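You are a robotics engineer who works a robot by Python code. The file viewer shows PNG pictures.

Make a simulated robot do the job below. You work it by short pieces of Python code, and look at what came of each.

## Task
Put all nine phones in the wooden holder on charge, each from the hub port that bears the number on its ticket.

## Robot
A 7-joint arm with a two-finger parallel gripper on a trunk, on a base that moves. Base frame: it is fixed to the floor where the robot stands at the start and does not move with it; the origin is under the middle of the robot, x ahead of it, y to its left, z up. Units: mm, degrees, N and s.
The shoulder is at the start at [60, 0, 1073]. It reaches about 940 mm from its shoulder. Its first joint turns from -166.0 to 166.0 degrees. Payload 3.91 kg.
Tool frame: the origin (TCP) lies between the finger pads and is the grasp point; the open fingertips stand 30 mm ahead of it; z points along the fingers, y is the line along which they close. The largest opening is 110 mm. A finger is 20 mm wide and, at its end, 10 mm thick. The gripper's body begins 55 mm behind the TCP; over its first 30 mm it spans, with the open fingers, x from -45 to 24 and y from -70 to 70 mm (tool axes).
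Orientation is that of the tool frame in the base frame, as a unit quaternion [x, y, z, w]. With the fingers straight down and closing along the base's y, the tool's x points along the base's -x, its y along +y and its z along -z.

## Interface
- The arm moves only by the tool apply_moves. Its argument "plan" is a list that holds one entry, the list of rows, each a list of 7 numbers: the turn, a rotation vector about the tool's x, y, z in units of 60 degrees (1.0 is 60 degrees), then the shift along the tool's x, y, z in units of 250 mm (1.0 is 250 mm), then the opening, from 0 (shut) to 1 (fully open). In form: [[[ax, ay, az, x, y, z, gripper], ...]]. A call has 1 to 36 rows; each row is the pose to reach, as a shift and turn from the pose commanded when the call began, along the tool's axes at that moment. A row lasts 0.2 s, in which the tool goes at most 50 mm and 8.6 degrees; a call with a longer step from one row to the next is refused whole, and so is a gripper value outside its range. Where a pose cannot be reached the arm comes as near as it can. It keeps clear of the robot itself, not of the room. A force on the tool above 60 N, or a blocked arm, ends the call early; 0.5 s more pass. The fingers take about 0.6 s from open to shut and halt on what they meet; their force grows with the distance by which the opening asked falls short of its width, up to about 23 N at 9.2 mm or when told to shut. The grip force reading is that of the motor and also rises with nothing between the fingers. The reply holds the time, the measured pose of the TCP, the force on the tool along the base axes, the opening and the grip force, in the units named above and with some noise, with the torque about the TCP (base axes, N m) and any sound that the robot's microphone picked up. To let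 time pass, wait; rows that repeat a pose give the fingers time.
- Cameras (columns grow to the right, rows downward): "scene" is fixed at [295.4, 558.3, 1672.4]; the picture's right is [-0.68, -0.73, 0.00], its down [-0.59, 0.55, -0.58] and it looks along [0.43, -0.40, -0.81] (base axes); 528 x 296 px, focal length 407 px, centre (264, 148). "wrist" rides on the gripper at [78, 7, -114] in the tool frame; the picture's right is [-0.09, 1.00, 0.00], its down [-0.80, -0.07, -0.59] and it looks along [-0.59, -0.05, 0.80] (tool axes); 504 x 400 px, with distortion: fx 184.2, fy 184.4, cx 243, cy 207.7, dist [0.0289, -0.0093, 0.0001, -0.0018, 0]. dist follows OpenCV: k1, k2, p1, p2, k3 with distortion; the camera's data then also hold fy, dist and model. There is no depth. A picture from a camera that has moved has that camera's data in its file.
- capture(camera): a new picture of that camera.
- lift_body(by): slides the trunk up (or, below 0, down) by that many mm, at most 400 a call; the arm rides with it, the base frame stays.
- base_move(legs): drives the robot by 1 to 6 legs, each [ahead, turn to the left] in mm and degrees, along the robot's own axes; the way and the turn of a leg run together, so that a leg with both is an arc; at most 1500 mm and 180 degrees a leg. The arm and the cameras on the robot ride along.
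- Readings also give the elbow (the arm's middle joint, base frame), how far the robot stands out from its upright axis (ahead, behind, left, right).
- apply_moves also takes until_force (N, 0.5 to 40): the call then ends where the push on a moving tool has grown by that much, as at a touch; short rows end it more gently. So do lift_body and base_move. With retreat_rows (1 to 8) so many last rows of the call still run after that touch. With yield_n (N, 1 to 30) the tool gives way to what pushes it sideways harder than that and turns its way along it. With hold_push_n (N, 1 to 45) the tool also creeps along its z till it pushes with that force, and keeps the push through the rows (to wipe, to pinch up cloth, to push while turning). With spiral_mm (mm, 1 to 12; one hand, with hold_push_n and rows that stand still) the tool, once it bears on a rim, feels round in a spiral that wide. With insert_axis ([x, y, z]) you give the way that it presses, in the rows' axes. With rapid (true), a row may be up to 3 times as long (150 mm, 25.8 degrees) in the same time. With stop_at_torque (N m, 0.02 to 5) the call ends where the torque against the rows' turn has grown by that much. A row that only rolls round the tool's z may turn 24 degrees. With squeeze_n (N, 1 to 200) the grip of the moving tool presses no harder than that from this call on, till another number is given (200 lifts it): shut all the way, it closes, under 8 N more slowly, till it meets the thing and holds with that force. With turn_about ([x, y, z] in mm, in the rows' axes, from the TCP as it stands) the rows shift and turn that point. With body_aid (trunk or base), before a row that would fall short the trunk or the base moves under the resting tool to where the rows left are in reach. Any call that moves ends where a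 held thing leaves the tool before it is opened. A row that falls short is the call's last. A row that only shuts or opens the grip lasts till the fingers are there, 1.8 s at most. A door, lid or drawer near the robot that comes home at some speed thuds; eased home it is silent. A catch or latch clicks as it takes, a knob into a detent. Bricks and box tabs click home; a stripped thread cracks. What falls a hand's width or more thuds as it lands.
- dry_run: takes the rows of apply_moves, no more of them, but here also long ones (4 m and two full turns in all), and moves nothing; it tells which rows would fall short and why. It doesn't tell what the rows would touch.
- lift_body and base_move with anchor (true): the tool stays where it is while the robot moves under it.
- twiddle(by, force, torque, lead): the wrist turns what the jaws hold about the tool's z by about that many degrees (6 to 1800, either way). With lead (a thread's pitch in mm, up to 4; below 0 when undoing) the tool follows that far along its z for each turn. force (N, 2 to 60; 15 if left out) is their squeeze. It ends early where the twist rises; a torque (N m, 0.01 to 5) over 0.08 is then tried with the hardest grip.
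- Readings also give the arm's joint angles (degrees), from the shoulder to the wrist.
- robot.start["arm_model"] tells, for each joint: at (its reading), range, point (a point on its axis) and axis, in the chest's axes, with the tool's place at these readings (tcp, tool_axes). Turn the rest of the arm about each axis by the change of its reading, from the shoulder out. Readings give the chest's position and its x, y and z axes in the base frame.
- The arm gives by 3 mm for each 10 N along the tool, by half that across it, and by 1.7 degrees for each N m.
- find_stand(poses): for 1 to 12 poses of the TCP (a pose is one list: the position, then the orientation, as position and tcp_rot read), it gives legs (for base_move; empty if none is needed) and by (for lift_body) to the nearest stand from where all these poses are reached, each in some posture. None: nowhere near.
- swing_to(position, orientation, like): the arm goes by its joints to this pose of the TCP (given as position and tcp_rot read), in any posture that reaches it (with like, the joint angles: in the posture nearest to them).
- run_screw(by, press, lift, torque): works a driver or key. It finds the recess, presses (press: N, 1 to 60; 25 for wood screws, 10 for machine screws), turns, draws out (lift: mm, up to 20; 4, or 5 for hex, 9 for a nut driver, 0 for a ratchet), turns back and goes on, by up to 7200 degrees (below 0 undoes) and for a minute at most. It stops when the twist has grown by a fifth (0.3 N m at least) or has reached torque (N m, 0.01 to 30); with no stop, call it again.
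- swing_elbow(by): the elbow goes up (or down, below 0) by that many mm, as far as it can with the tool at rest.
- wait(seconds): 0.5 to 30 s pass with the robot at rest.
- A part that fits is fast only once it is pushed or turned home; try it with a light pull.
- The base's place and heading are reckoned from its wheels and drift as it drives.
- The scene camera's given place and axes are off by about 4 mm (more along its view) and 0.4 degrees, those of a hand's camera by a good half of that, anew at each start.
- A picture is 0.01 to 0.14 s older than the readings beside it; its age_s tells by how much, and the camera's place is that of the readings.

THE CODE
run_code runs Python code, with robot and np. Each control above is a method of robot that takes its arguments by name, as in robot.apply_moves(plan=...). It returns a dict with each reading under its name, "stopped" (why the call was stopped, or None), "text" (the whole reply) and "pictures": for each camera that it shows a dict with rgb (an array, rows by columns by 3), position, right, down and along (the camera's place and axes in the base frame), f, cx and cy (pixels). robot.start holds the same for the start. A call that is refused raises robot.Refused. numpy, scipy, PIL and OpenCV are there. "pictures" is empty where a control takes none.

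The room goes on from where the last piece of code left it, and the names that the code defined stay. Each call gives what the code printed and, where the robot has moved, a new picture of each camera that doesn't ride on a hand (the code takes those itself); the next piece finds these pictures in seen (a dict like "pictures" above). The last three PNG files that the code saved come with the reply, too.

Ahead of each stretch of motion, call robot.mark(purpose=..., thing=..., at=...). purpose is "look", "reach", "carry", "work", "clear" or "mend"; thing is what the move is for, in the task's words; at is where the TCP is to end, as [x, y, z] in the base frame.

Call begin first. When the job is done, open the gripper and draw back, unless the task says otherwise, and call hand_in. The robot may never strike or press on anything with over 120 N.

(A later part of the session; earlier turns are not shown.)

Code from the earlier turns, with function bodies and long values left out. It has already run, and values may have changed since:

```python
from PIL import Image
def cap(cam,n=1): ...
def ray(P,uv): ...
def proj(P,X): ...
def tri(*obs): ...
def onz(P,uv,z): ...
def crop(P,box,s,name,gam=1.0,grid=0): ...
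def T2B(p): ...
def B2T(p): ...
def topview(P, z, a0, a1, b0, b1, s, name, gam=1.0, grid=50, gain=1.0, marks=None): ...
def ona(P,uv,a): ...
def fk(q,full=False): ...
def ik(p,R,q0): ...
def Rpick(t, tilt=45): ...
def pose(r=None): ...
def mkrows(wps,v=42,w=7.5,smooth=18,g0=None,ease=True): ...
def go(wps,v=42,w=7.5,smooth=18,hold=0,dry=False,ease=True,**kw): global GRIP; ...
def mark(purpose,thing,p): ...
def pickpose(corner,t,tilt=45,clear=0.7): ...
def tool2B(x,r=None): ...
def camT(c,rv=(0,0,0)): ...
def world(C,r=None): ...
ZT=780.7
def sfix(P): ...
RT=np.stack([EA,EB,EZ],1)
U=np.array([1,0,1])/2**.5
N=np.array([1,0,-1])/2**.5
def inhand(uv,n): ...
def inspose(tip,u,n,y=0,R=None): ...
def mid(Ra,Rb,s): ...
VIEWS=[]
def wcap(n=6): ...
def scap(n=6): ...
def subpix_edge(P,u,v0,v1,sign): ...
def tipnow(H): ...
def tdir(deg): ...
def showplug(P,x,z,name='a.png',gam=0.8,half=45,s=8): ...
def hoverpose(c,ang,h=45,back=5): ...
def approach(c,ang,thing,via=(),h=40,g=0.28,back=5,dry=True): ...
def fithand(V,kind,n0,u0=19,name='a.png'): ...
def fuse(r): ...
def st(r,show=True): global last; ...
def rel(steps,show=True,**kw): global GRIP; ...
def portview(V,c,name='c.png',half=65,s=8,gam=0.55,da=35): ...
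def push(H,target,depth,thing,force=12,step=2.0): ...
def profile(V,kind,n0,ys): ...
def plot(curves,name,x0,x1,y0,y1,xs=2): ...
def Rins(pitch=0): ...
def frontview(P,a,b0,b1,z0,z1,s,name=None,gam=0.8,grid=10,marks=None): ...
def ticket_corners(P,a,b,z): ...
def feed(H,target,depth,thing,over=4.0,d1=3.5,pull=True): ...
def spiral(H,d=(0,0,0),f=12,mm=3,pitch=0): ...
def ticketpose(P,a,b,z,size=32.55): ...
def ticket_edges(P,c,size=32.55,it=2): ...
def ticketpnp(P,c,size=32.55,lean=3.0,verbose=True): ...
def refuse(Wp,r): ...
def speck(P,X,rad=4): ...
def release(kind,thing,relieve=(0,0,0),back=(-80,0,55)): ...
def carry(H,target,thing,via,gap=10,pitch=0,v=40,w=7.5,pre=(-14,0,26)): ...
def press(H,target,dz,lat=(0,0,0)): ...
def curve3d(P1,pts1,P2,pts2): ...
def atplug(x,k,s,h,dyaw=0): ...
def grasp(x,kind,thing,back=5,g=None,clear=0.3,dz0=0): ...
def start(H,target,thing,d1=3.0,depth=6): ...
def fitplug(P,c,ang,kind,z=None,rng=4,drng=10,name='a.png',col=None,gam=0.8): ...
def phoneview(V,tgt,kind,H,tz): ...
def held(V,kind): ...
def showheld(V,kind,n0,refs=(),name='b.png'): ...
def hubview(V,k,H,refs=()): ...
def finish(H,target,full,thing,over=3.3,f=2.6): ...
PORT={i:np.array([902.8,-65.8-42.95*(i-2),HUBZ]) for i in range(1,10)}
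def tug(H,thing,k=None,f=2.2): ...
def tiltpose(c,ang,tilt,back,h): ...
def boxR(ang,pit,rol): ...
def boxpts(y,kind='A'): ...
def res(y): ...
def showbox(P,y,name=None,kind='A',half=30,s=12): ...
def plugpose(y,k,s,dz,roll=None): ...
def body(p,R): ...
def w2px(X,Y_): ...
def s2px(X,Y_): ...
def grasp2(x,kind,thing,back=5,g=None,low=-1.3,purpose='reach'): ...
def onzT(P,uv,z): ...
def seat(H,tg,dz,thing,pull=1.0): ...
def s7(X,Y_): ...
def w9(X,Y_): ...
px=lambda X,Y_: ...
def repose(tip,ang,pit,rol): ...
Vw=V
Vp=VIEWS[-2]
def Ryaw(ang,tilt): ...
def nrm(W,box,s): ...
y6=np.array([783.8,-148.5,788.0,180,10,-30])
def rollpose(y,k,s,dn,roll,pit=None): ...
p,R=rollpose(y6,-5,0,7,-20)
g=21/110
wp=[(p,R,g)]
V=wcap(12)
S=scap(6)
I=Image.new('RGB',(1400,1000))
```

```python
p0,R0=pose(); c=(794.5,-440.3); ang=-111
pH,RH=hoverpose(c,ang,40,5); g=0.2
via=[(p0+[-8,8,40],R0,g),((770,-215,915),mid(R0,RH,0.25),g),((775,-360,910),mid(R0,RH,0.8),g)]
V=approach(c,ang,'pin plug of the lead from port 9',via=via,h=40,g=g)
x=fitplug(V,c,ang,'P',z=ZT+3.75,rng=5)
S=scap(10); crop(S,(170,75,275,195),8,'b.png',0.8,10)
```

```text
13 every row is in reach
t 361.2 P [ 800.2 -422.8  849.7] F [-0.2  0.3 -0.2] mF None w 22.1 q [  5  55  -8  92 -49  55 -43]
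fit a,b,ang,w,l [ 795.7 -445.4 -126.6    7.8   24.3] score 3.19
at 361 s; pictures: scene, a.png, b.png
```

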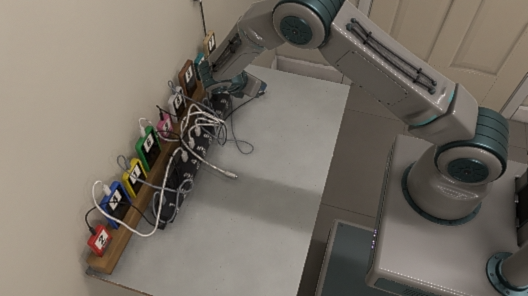

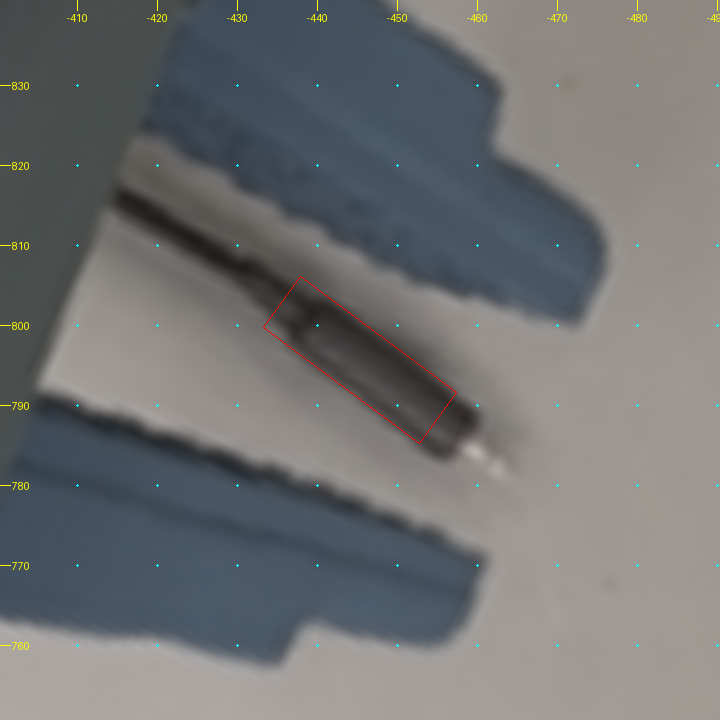

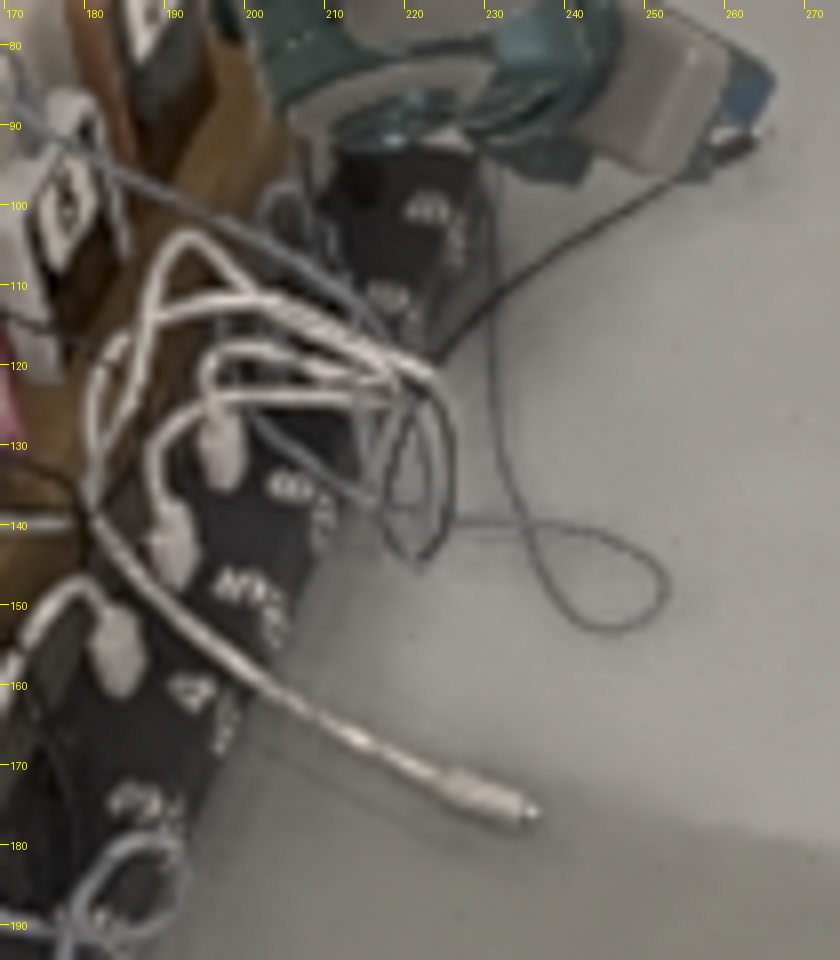

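```python
x=fitplug(V,(793.9,-447.9),-126.6,'P',z=ZT+3.75,rng=0.1,drng=0.1)
p,R=hoverpose(x[:2],x[2],0,4.8); print(p); print(np.array([p+R@[x_,y_,z_] for z_ in(-55,-85) for x_,y_ in[(-25,-58),(-25,58),(-45,-25),(-45,25)]]).round())
```

```text
fit a,b,ang,w,l [ 793.3 -448.3 -127.2    7.9   25.5] score 4.23
[ 804.7 -433.2  809. ]
[[ 885. -423.  830.]
 [ 793. -353.  830.]
 [ 867. -392.  816.]
 [ 828. -362.  816.]
 [ 898. -406.  851.]
 [ 806. -336.  851.]
 [ 880. -375.  837.]
 [ 840. -345.  837.]]
at 361 s; pictures: a.png
```

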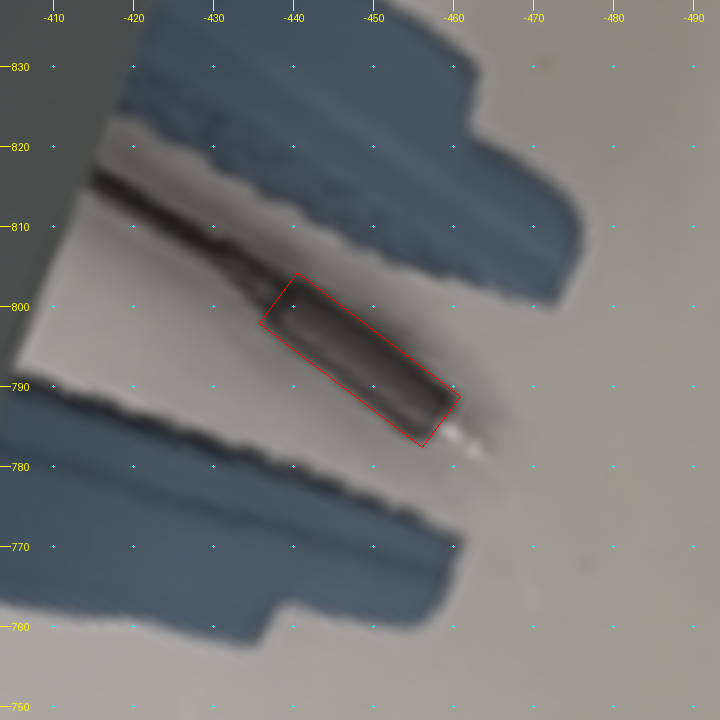

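```python
Vh,n0=grasp2(x,'P','pin plug of the lead from port 9',back=4.8,g=19/110); print(n0)
I=Image.new('RGB',(1440,720))
if n0: 
    I.paste(fithand(Vh,'P',n0-3.4,name=None),(0,0)); I.paste(fithand(VIEWS[122],'P',-28,name=None),(480,0)); I.paste(fithand(VIEWS[16],'P',-28,name=None),(960,0))
I.save('a.png')
```

```text
t 362.4 P [ 803.6 -432.3  813.5] F [0.7 0.4 0.7] mF None w 19.1 q [  8  63  -6  79 -39  65 -41]
t 363.3 P [ 805.2 -432.8  808.1] F [-0.9  0.3  1.5] mF [-0.6  0.3  1. ] w 14.2 q [  8  64  -6  78 -39  65 -41]
height over nominal contact -0.9, fz 1.0
t 364.4 P [ 806.4 -432.5  808.1] F [-0.4  0.5  0.9] mF [-0.   0.1  0.7] w 6.9 q [  8  64  -6  78 -38  65 -41]
grip force 23.0
-24.53
at 364 s; pictures: scene, a.png
```

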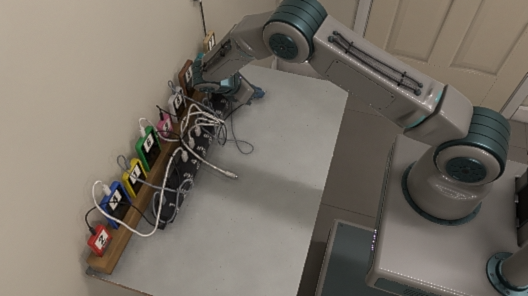

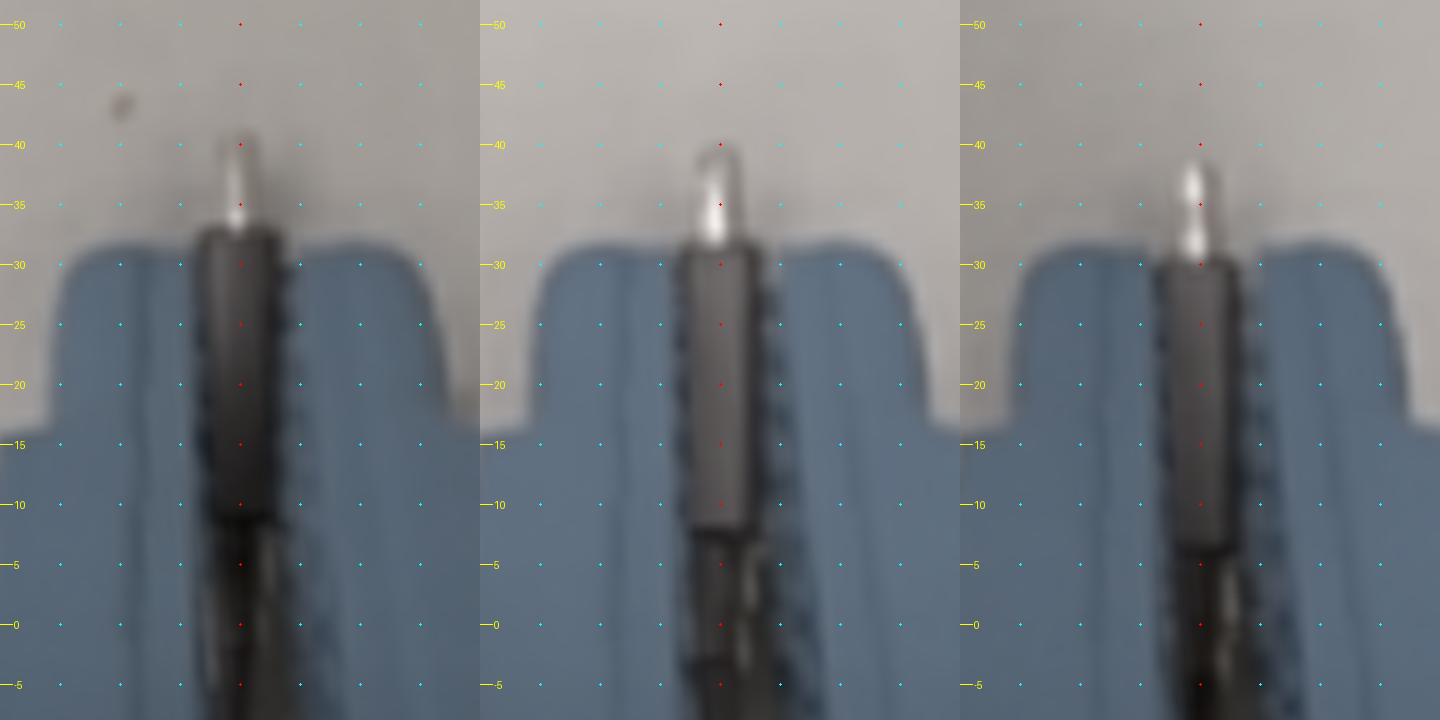

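```python
H=(40.9,0.0,-24.6); p0,R0=pose(); tg=np.array([971.0,-429,896.0])
via=[(p0+[-2,-3,42],0.0),((812,-440,897),0.25),((845,-438,950),0.65),((895,-432,972),1.0)]
V=carry(H,tg,'pin plug to teal phone 9',via,gap=8,pitch=0.5,pre=(-14,0,20),v=36)
print(phoneview(V,tg,'P',(H[0],H[1],H[2]-3.4),871))
S=scap(8); crop(S,(150,30,290,200),6,'a.png',0.8,10)
```

```text
18 every row is in reach
t 368.4 P [ 947.7 -429.9  944.9] F [ 0.5  0.2 -0.2] mF None w 6.9 q [ 47  48  31  93   9   4 -43]
tip [ 972.1 -430.   903.9]
ticket [ 967.3 -414.4  870.5   -0.2    0.     0.1] n 28 rms 0.10
[ 967.3 -414.4  870.5   -0.2    0.     0.1]
at 369 s; pictures: scene, b.png, a.png
```

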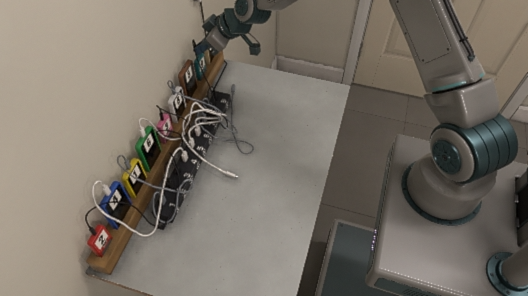

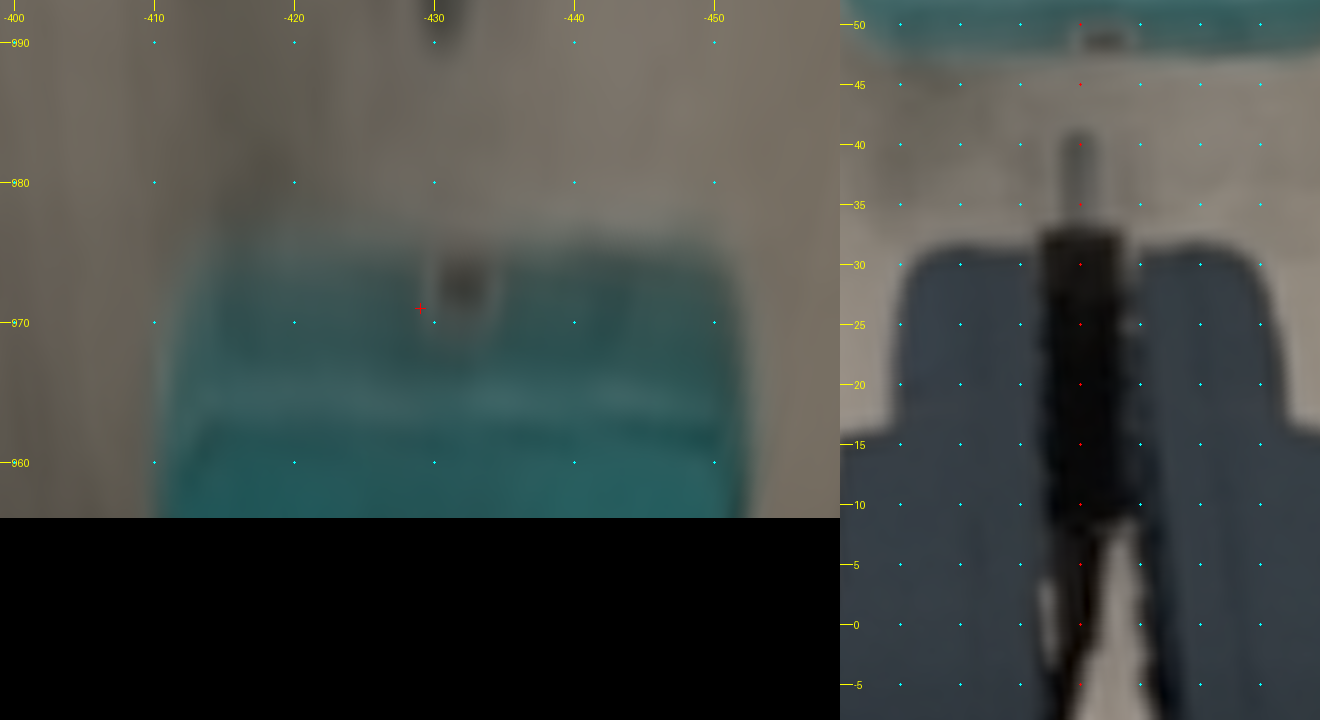

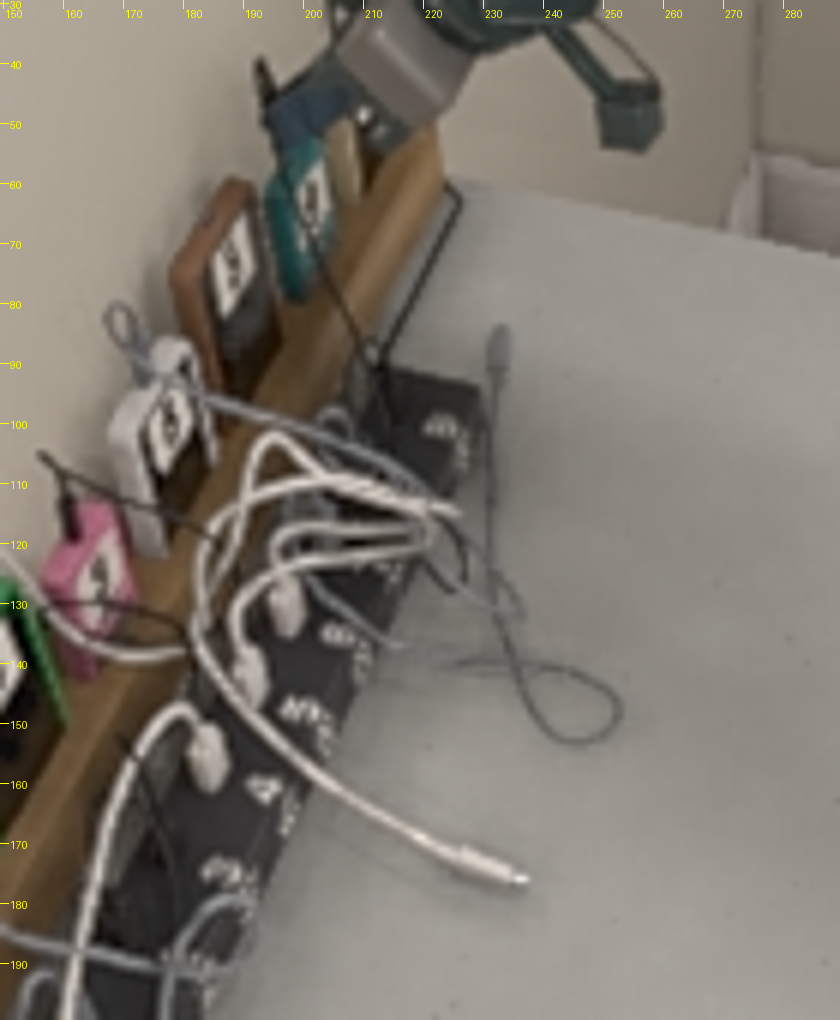

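```python
tk=ticketpnp(V,[968,-432,871],lean=0.5); print(tk)
crop(V,(195,90,295,200),9,'a.png',0.7,10)
```

```text
ticket [ 966.4 -432.1  871.2    0.1   -0.6   -0. ] n 76 rms 0.08
[ 966.4 -432.1  871.2    0.1   -0.6   -0. ]
at 369 s; pictures: a.png
```

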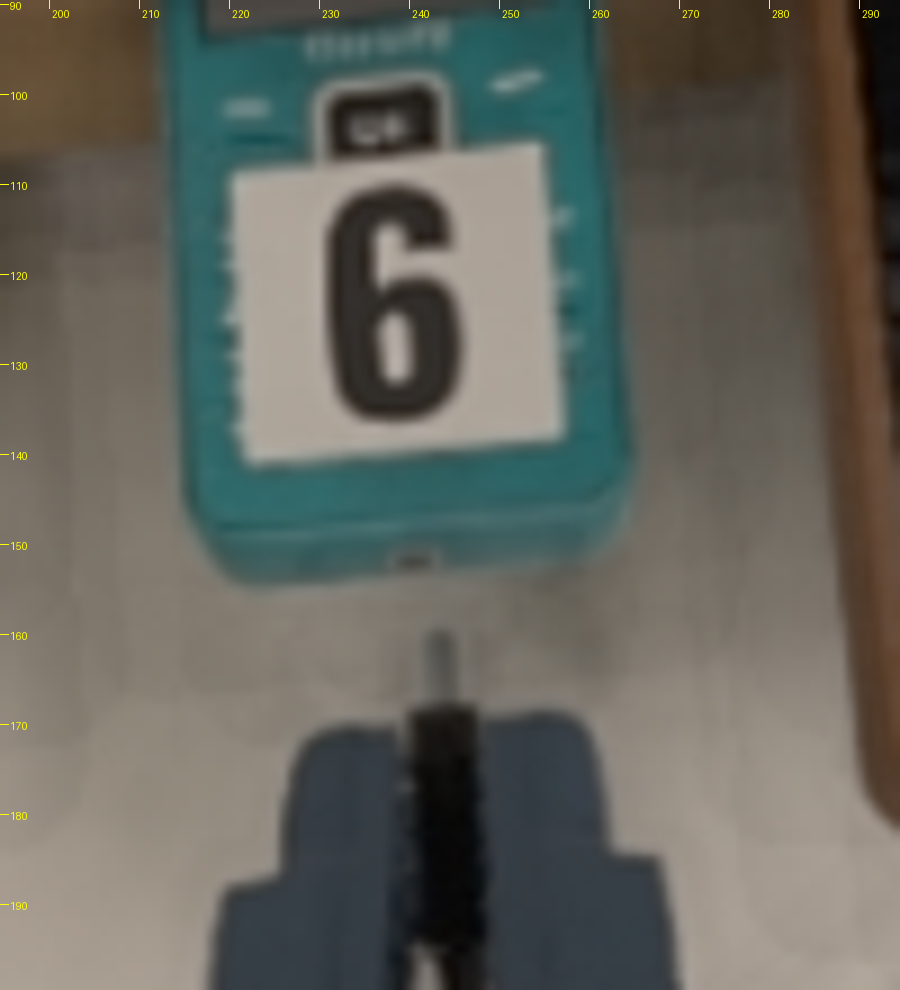

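```python
p,R=pose(); Cn=B2T(V['position']); An=np.stack([RT.T@np.array(V[k]) for k in('right','down','along')],1)
ct=R.T@(Cn-p); At=R.T@An
def toolof(W):
    A=np.stack([RT.T@np.array(W[k]) for k in('right','down','along')],1); R_=A@At.T; return B2T(W['position'])-R_@ct,R_
Hp=(39.7,0,-24.6)
for i in range(123,130):
    p_,R_=toolof(VIEWS[i]); tip=p_+R_@(Hp[0]*U+Hp[2]*N); print(i,'tip',tip)
    if tip[0]>960:
        try: ticketpnp(VIEWS[i],[966.5,tip[1],871],lean=0.5)
        except Exception as e: print(e)
```

```text
123 tip [ 902.5 -207.6  933.1]
124 tip [ 972.6 -195.2  901.7]
ticket [ 968.4 -195.1  870.9   -2.5   -0.5   -2.7] n 42 rms 0.17
125 tip [ 970.3 -195.4  894.1]
ticket [ 966.8 -195.6  870.3    0.1   -0.6   -0.8] n 41 rms 0.14
126 tip [ 970.  -194.7  887.2]
ticket [ 966.  -194.8  870.4    0.3   -1.9   -1.3] n 37 rms 0.14
127 tip [ 969.7 -195.6  887.9]
ticket [ 965.8 -195.3  871.     2.4   -1.    -0.5] n 31 rms 0.29
128 tip [ 969.5 -195.   889.2]
ticket [ 965.7 -194.9  872.2    0.4   -0.3   -4.5] n 37 rms 0.20
129 tip [ 777.9 -169.3  917. ]
at 369 s; pictures: none, as the robot has not moved
```

```python
tg=np.array([970.3,-432.1,896.0]); mark('work','pin plug into teal phone 9',pose()[0]+[-1.8,-2,-16])
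d=tg+[0,0,3]-tipnow(H); rel([(d,0),(d,0)]); print(tipnow(H))
dep=start(H,tg,'pin plug into teal phone 9',depth=8.5)
V=wcap(6); crop(V,(205,135,285,205),10,'a.png',0.7,5)
```

```text
t 369.2 P [ 945.7 -432.2  941.3] F [ 0.1 -0.3  0.3] mF None w 6.9 q [ 48  48  31  93   9   4 -43]
[ 970.  -432.2  900.2]
t 370.3 P [ 945.3 -430.8  934.7] F [-0.6 -0.9  1.8] mF [ 0.4 -0.3  2.4] w 6.9 q [ 48  49  32  94   9   3 -44]
start: tip [ 969.8 -430.9  893.7] depth 2.3
at 370 s; pictures: scene, a.png
```

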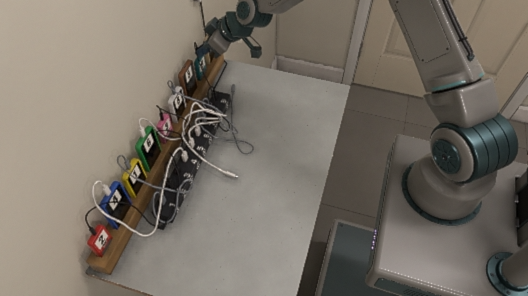

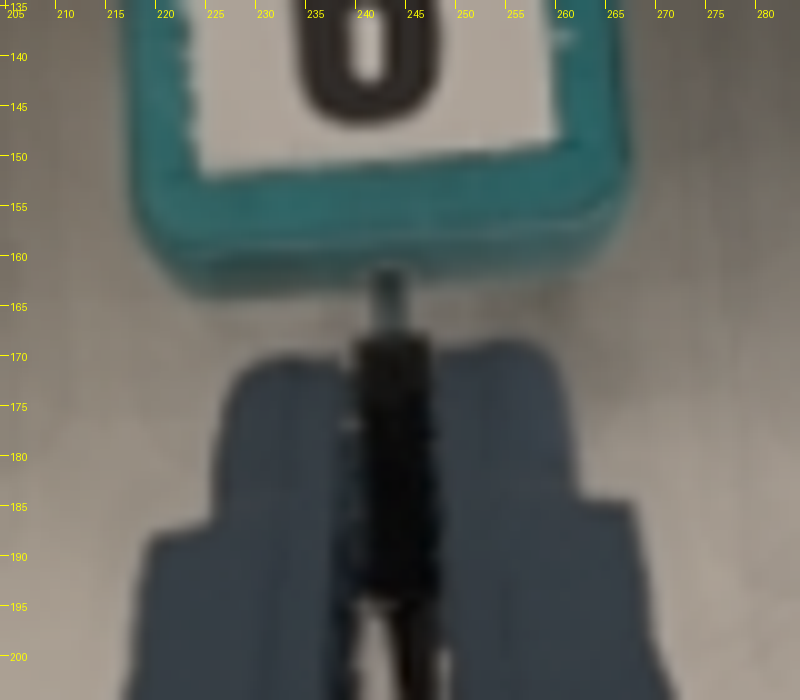

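```python
F=seat(H,tg,8.8,'pin plug in teal phone 9',pull=0.7); print(F)
```

```text
t 371.6 P [ 944.7 -432.2  928.8] F [0.3 0.6 7.6] mF [0.4 0.3 7.2] w 6.9 q [ 48  50  32  94   8   2 -44]
    ['heard: snap']
pressed: tip [ 969.5 -432.3  888. ] depth 8.0
t 372.5 P [ 945.4 -431.8  929.1] F [0.7 1.2 3. ] mF [0.3 0.4 2.1] w 6.9 q [ 48  50  32  94   8   2 -44]
rose 0.1
[0.3 0.4 2.1]
at 373 s; pictures: scene, a.png
```

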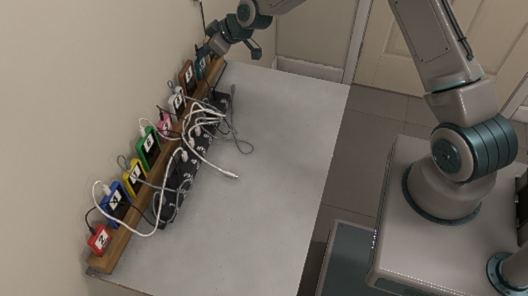

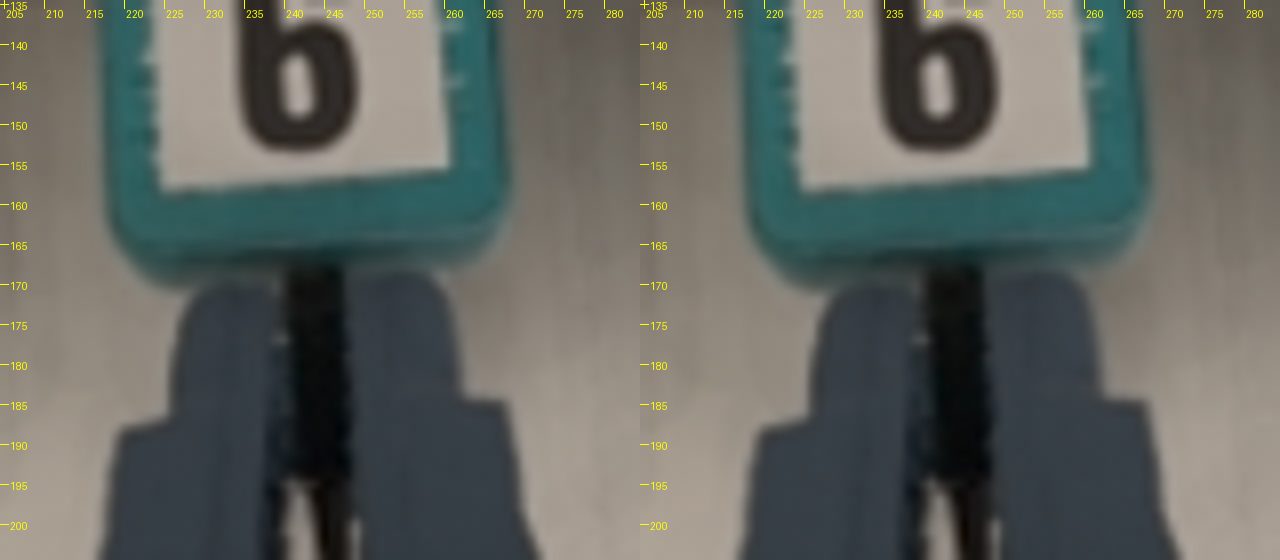

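```python
d=np.array([0.2,0.1,1.4]); r=rel([(d,0),(d,0),(d,0)]); print(tipnow(H))
V=wcap(10); Vt=V; crop(V,(205,135,285,205),8,'a.png',0.7,5)
Image.fromarray(np.clip(V['rgb'],0,255).astype('uint8')).resize((1260,1000),Image.LANCZOS).save('c.png')
topview(V,ZT+5,820,950,-520,-360,7,'b.png',grid=10,gam=0.8)
```

```text
t 373.2 P [ 945.1 -432.   929.5] F [-1.   1.2 -1.1] mF [ 0.3 -0.4 -0.6] w 6.9 q [ 48  50  32  94   8   3 -44]
[ 969.4 -432.   888.4]
at 373 s; pictures: scene, a.png, c.png, b.png
```

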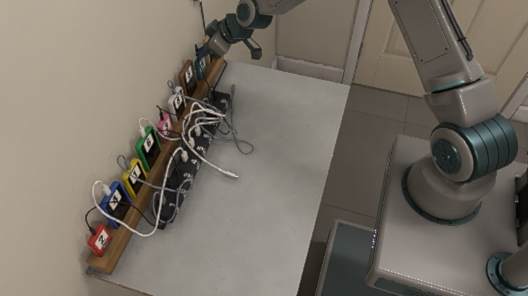

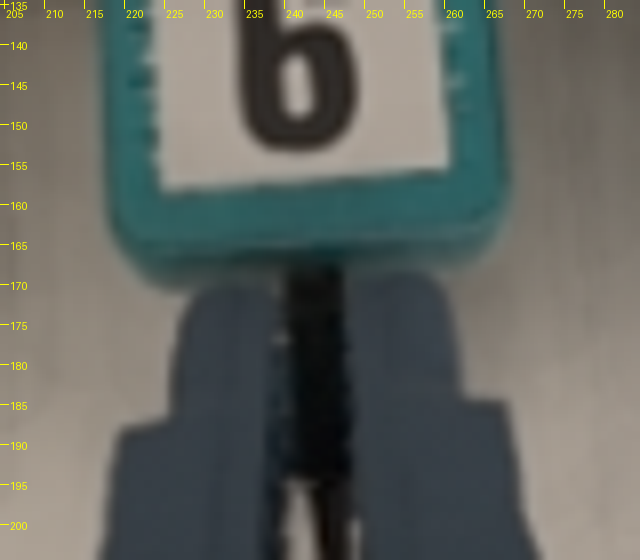

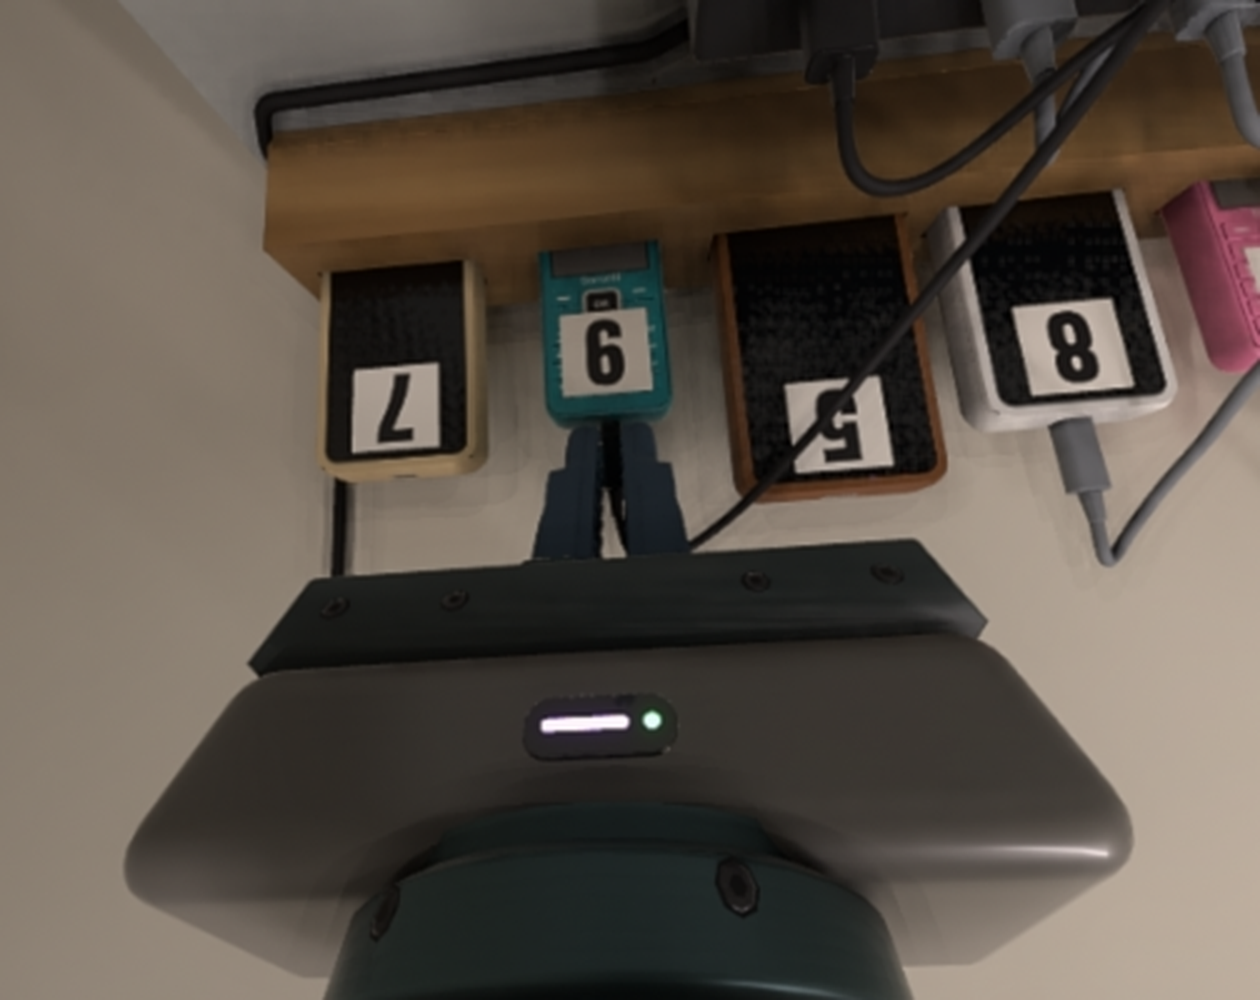

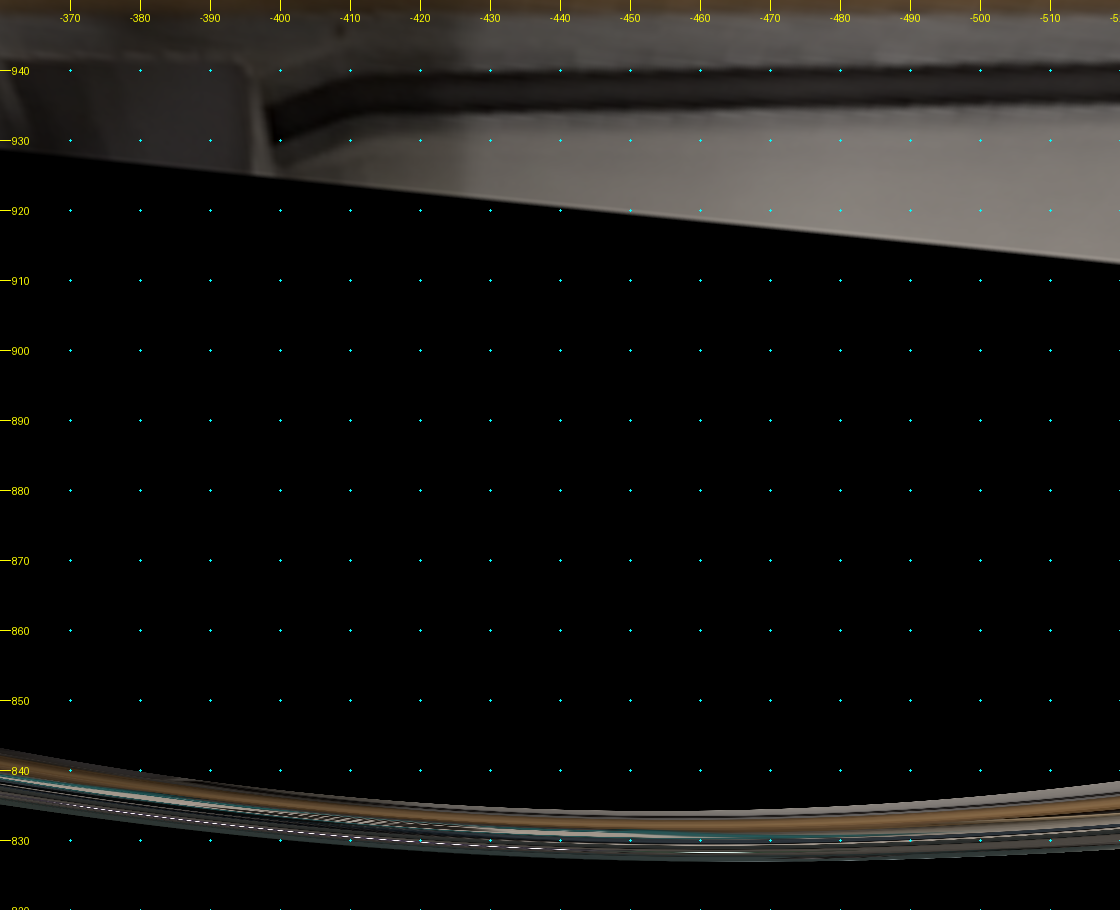

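```python
S=scap(16); crop(S,(170,35,260,150),9,'a.png',0.8,5)
print(PORT[9],PORT[8])
for ang in(-72,-64,-58):
    p,R=hoverpose((881,-444),ang,0,4.8); print(ang,p.round()); print(np.array([p+R@[x_,y_,z_] for x_,y_,z_ in[(-25,58,-55),(24,58,-55),(-25,58,-100),(24,58,-100),(-25,-58,-55),(24,-58,-55),(-25,-58,-100),(24,-58,-100),(-45,25,-55),(-45,-25,-55),(0,0,-205),(78,7,-114)]]).round().tolist())
```

```text
[ 902.8 -366.5  812.2] [ 902.8 -323.5  812.2]
-72 [ 875. -426.  809.]
[[803.0, -390.0, 830.0], [813.0, -423.0, 865.0], [793.0, -360.0, 862.0], [803.0, -393.0, 897.0], [913.0, -354.0, 830.0], [924.0, -387.0, 865.0], [903.0, -324.0, 862.0], [914.0, -357.0, 897.0], [830.0, -366.0, 816.0], [877.0, -351.0, 816.0], [830.0, -288.0, 954.0], [861.0, -404.0, 945.0]]
-64 [ 873. -427.  809.]
[[796.0, -402.0, 830.0], [811.0, -433.0, 865.0], [782.0, -373.0, 862.0], [797.0, -404.0, 897.0], [900.0, -351.0, 830.0], [915.0, -382.0, 865.0], [886.0, -322.0, 862.0], [901.0, -353.0, 897.0], [819.0, -374.0, 816.0], [864.0, -352.0, 816.0], [809.0, -297.0, 954.0], [855.0, -407.0, 945.0]]
-58 [ 871. -428.  809.]
[[792.0, -411.0, 830.0], [810.0, -440.0, 865.0], [775.0, -384.0, 862.0], [793.0, -413.0, 897.0], [890.0, -349.0, 830.0], [909.0, -379.0, 865.0], [873.0, -322.0, 862.0], [892.0, -352.0, 897.0], [812.0, -381.0, 816.0], [855.0, -355.0, 816.0], [794.0, -305.0, 954.0], [852.0, -410.0, 945.0]]
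at 373 s; pictures: a.png
```

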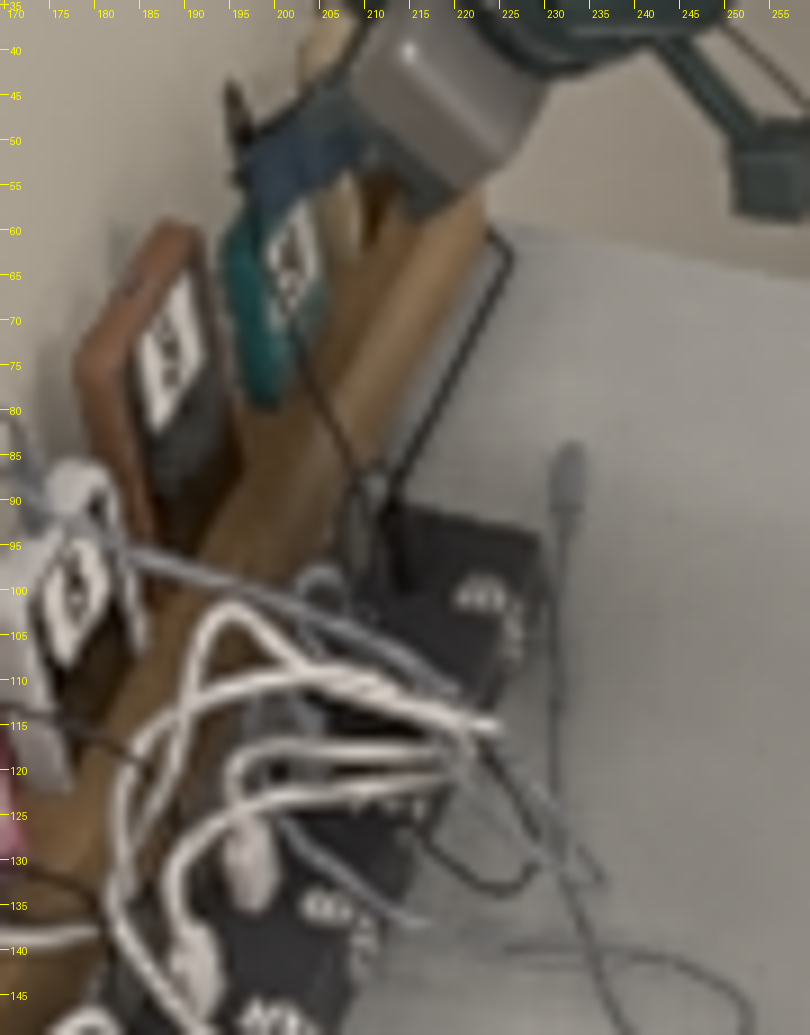

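```python
curve3d(S,[(197.5,57),(199.5,65),(203,74),(206,80.5),(209,86)],Vt,[(277,218),(310,188),(340,157),(380,110),(420,62),(462,5)])
print(); curve3d(S,[(211.5,86),(209,88.5),(208.3,94),(208.8,99)],Vt,[(338,30),(339,60),(346,72),(358,76),(375,68),(410,42),(455,5)])
```

```text
(197.5, 57) [ 950.8 -395.3  935.3] 0.1
(199.5, 65) [ 940.6 -380.3  922.9] 0.2
(203, 74) [ 926.3 -364.9  908.2] 0.3
(206, 80.5) [ 915.3 -354.9  897. ] 0.2
(209, 86) [ 904.6 -346.8  887.5] 0.3

(211.5, 86) [ 907.8 -367.4  866.2] 0.1
(209, 88.5) [ 914.8 -363.8  857.9] 0.1
(208.3, 94) [ 907.5 -341.2  861.2] 0.2
(208.8, 99) [ 902.2 -329.5  855.3] 0.1
at 373 s; pictures: none, as the robot has not moved
```

```python
release('P','pin plug in teal phone 9',relieve=(0,0,-0.3),back=(-85,-5,45))
p0,R0=pose(); g=0.21; c=(881,-444); ang=-58
pH,RH=hoverpose(c,ang,40,4.8)
via=[(p0+[-32,0,24],R0,g),(p0+[-85,-8,42],mid(R0,RH,0.15),g),((848,-442,935),mid(R0,RH,0.75),g)]
V=approach(c,ang,'small plug of the lead from port 7',via=via,h=40,g=g,back=4.8)
x=fitplug(V,c,-72,'M',rng=5)
S=scap(10); crop(S,(160,45,275,195),7,'b.png',0.8,10)
```

```text
22 every row is in reach
t 378.8 P [ 870.2 -427.5  848.4] F [0.9 0.3 0.2] mF None w 23.1 q [-24  65 -52 104 -67  -7 -48]
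fit a,b,ang,w,l [ 879.9 -446.4  -74.2    9.7   24.1] score 2.75
at 379 s; pictures: scene, a.png, b.png
```

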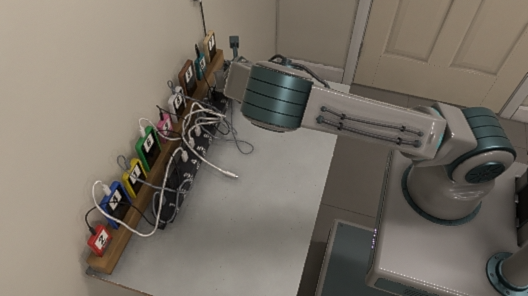

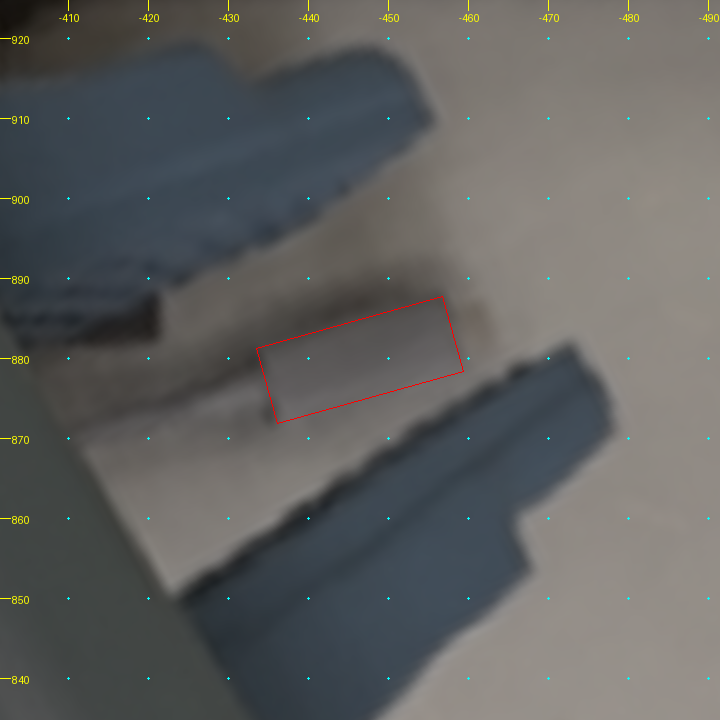

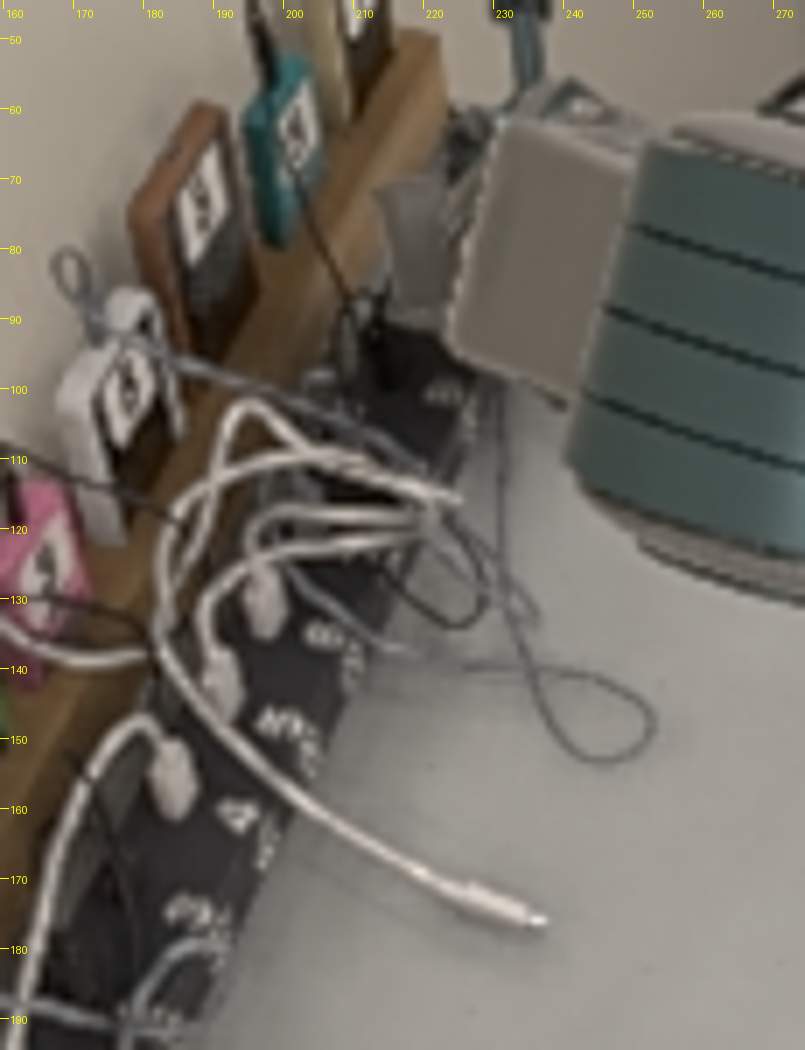

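```python
ha=-61; c2=np.array([x[0],x[1],0])-4.8*tdir(x[2])+4.8*tdir(ha); xg=np.array([c2[0],c2[1],ha])
Vh,n0=grasp2(xg,'M','small plug of the lead from port 7',back=4.8,g=23/110); print(n0)
I=Image.new('RGB',(1440,720))
I.paste(fithand(Vh,'M',n0 or -25,name=None),(0,0)); I.paste(fithand(VIEWS[137],'M',-25,name=None),(480,0)); I.paste(fithand(VIEWS[42],'M',-25,name=None),(960,0))
I.save('a.png')
```

```text
t 379.8 P [ 872.  -429.5  813.6] F [0.2 0.8 0.2] mF None w 23.1 q [-22  69 -49 101 -66  -4 -46]
t 380.7 P [ 870.8 -430.3  808.3] F [ 0.4 -0.7  3.4] mF [-0.6  0.1  2.9] w 18.2 q [-23  71 -50 101 -64  -5 -46]
height over nominal contact -0.7, fz 2.9
t 381.8 P [ 871.2 -429.9  808.1] F [-0.  -0.4  2.6] mF [ 0.4 -0.2  2.3] w 10.0 q [-23  71 -50 101 -64  -5 -46]
grip force 23.0
-25.03
at 382 s; pictures: scene, a.png
```

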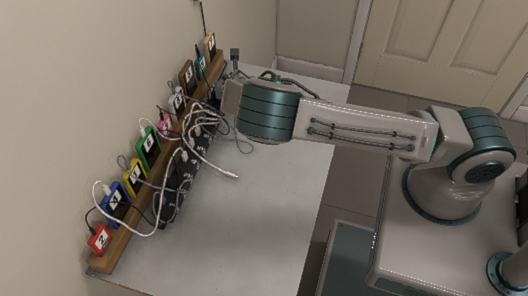

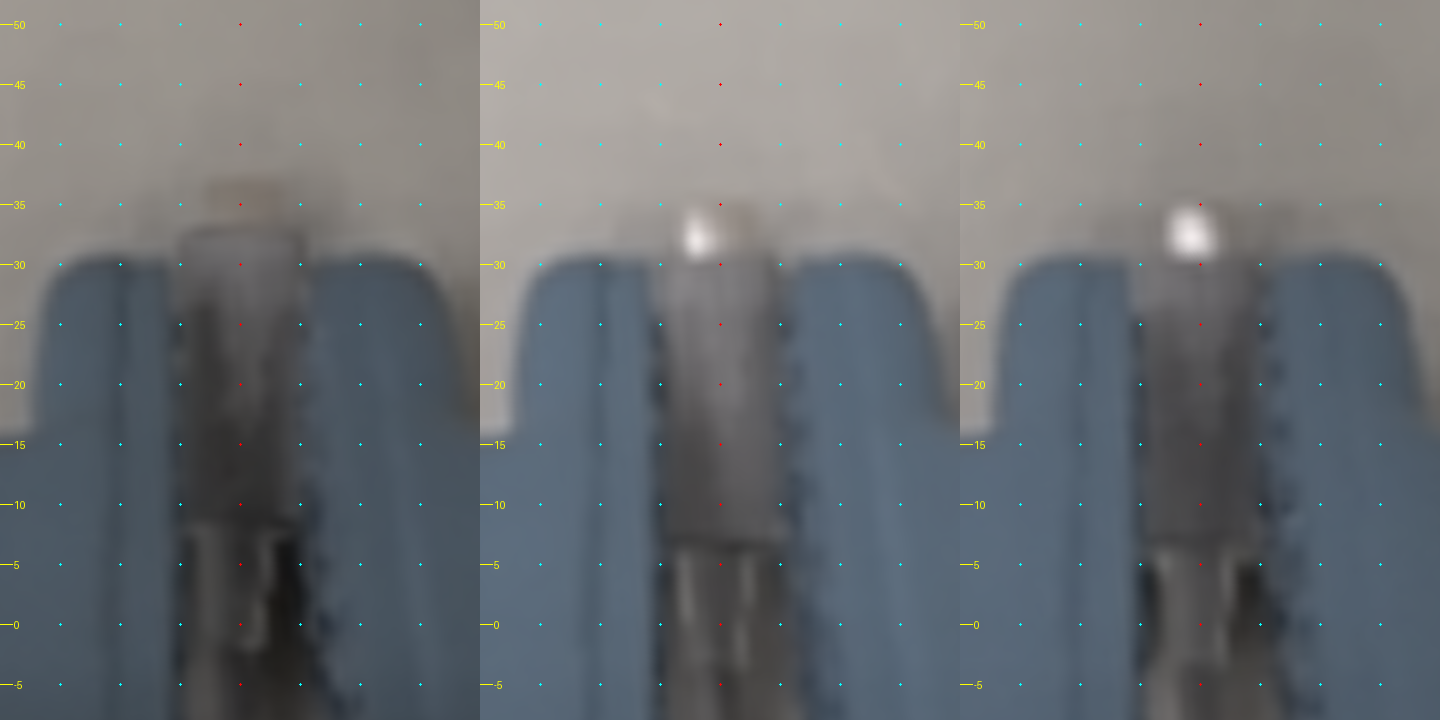

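```python
H=(37.9,-0.1,-25.1); p0,R0=pose(); tg=np.array([970.8,-509.5,910.3])
via=[(p0+[-5,-6,44],0.0),((858,-462,905),0.25),((862,-490,960),0.65),((898,-506,983),1.0)]
V=carry(H,tg,'small plug to tan phone 7',via,gap=7,pitch=1.5,pre=(-14,0,20),v=36)
print(phoneview(V,tg,'M',H,885))
S=scap(8); crop(S,(150,10,290,200),5,'a.png',0.8,10)
```

```text
23 every row is in reach
t 386.9 P [ 946.5 -510.7  956.2] F [-0.  -0.1 -1.3] mF None w 10.0 q [ 52  52  32  82   6  15 -46]
tip [ 970.7 -510.8  917.7]
ticket [ 967.2 -511.   884.4   -0.1    0.     0.2] n 76 rms 0.08
[ 967.2 -511.   884.4   -0.1    0.     0.2]
at 387 s; pictures: scene, b.png, a.png
```

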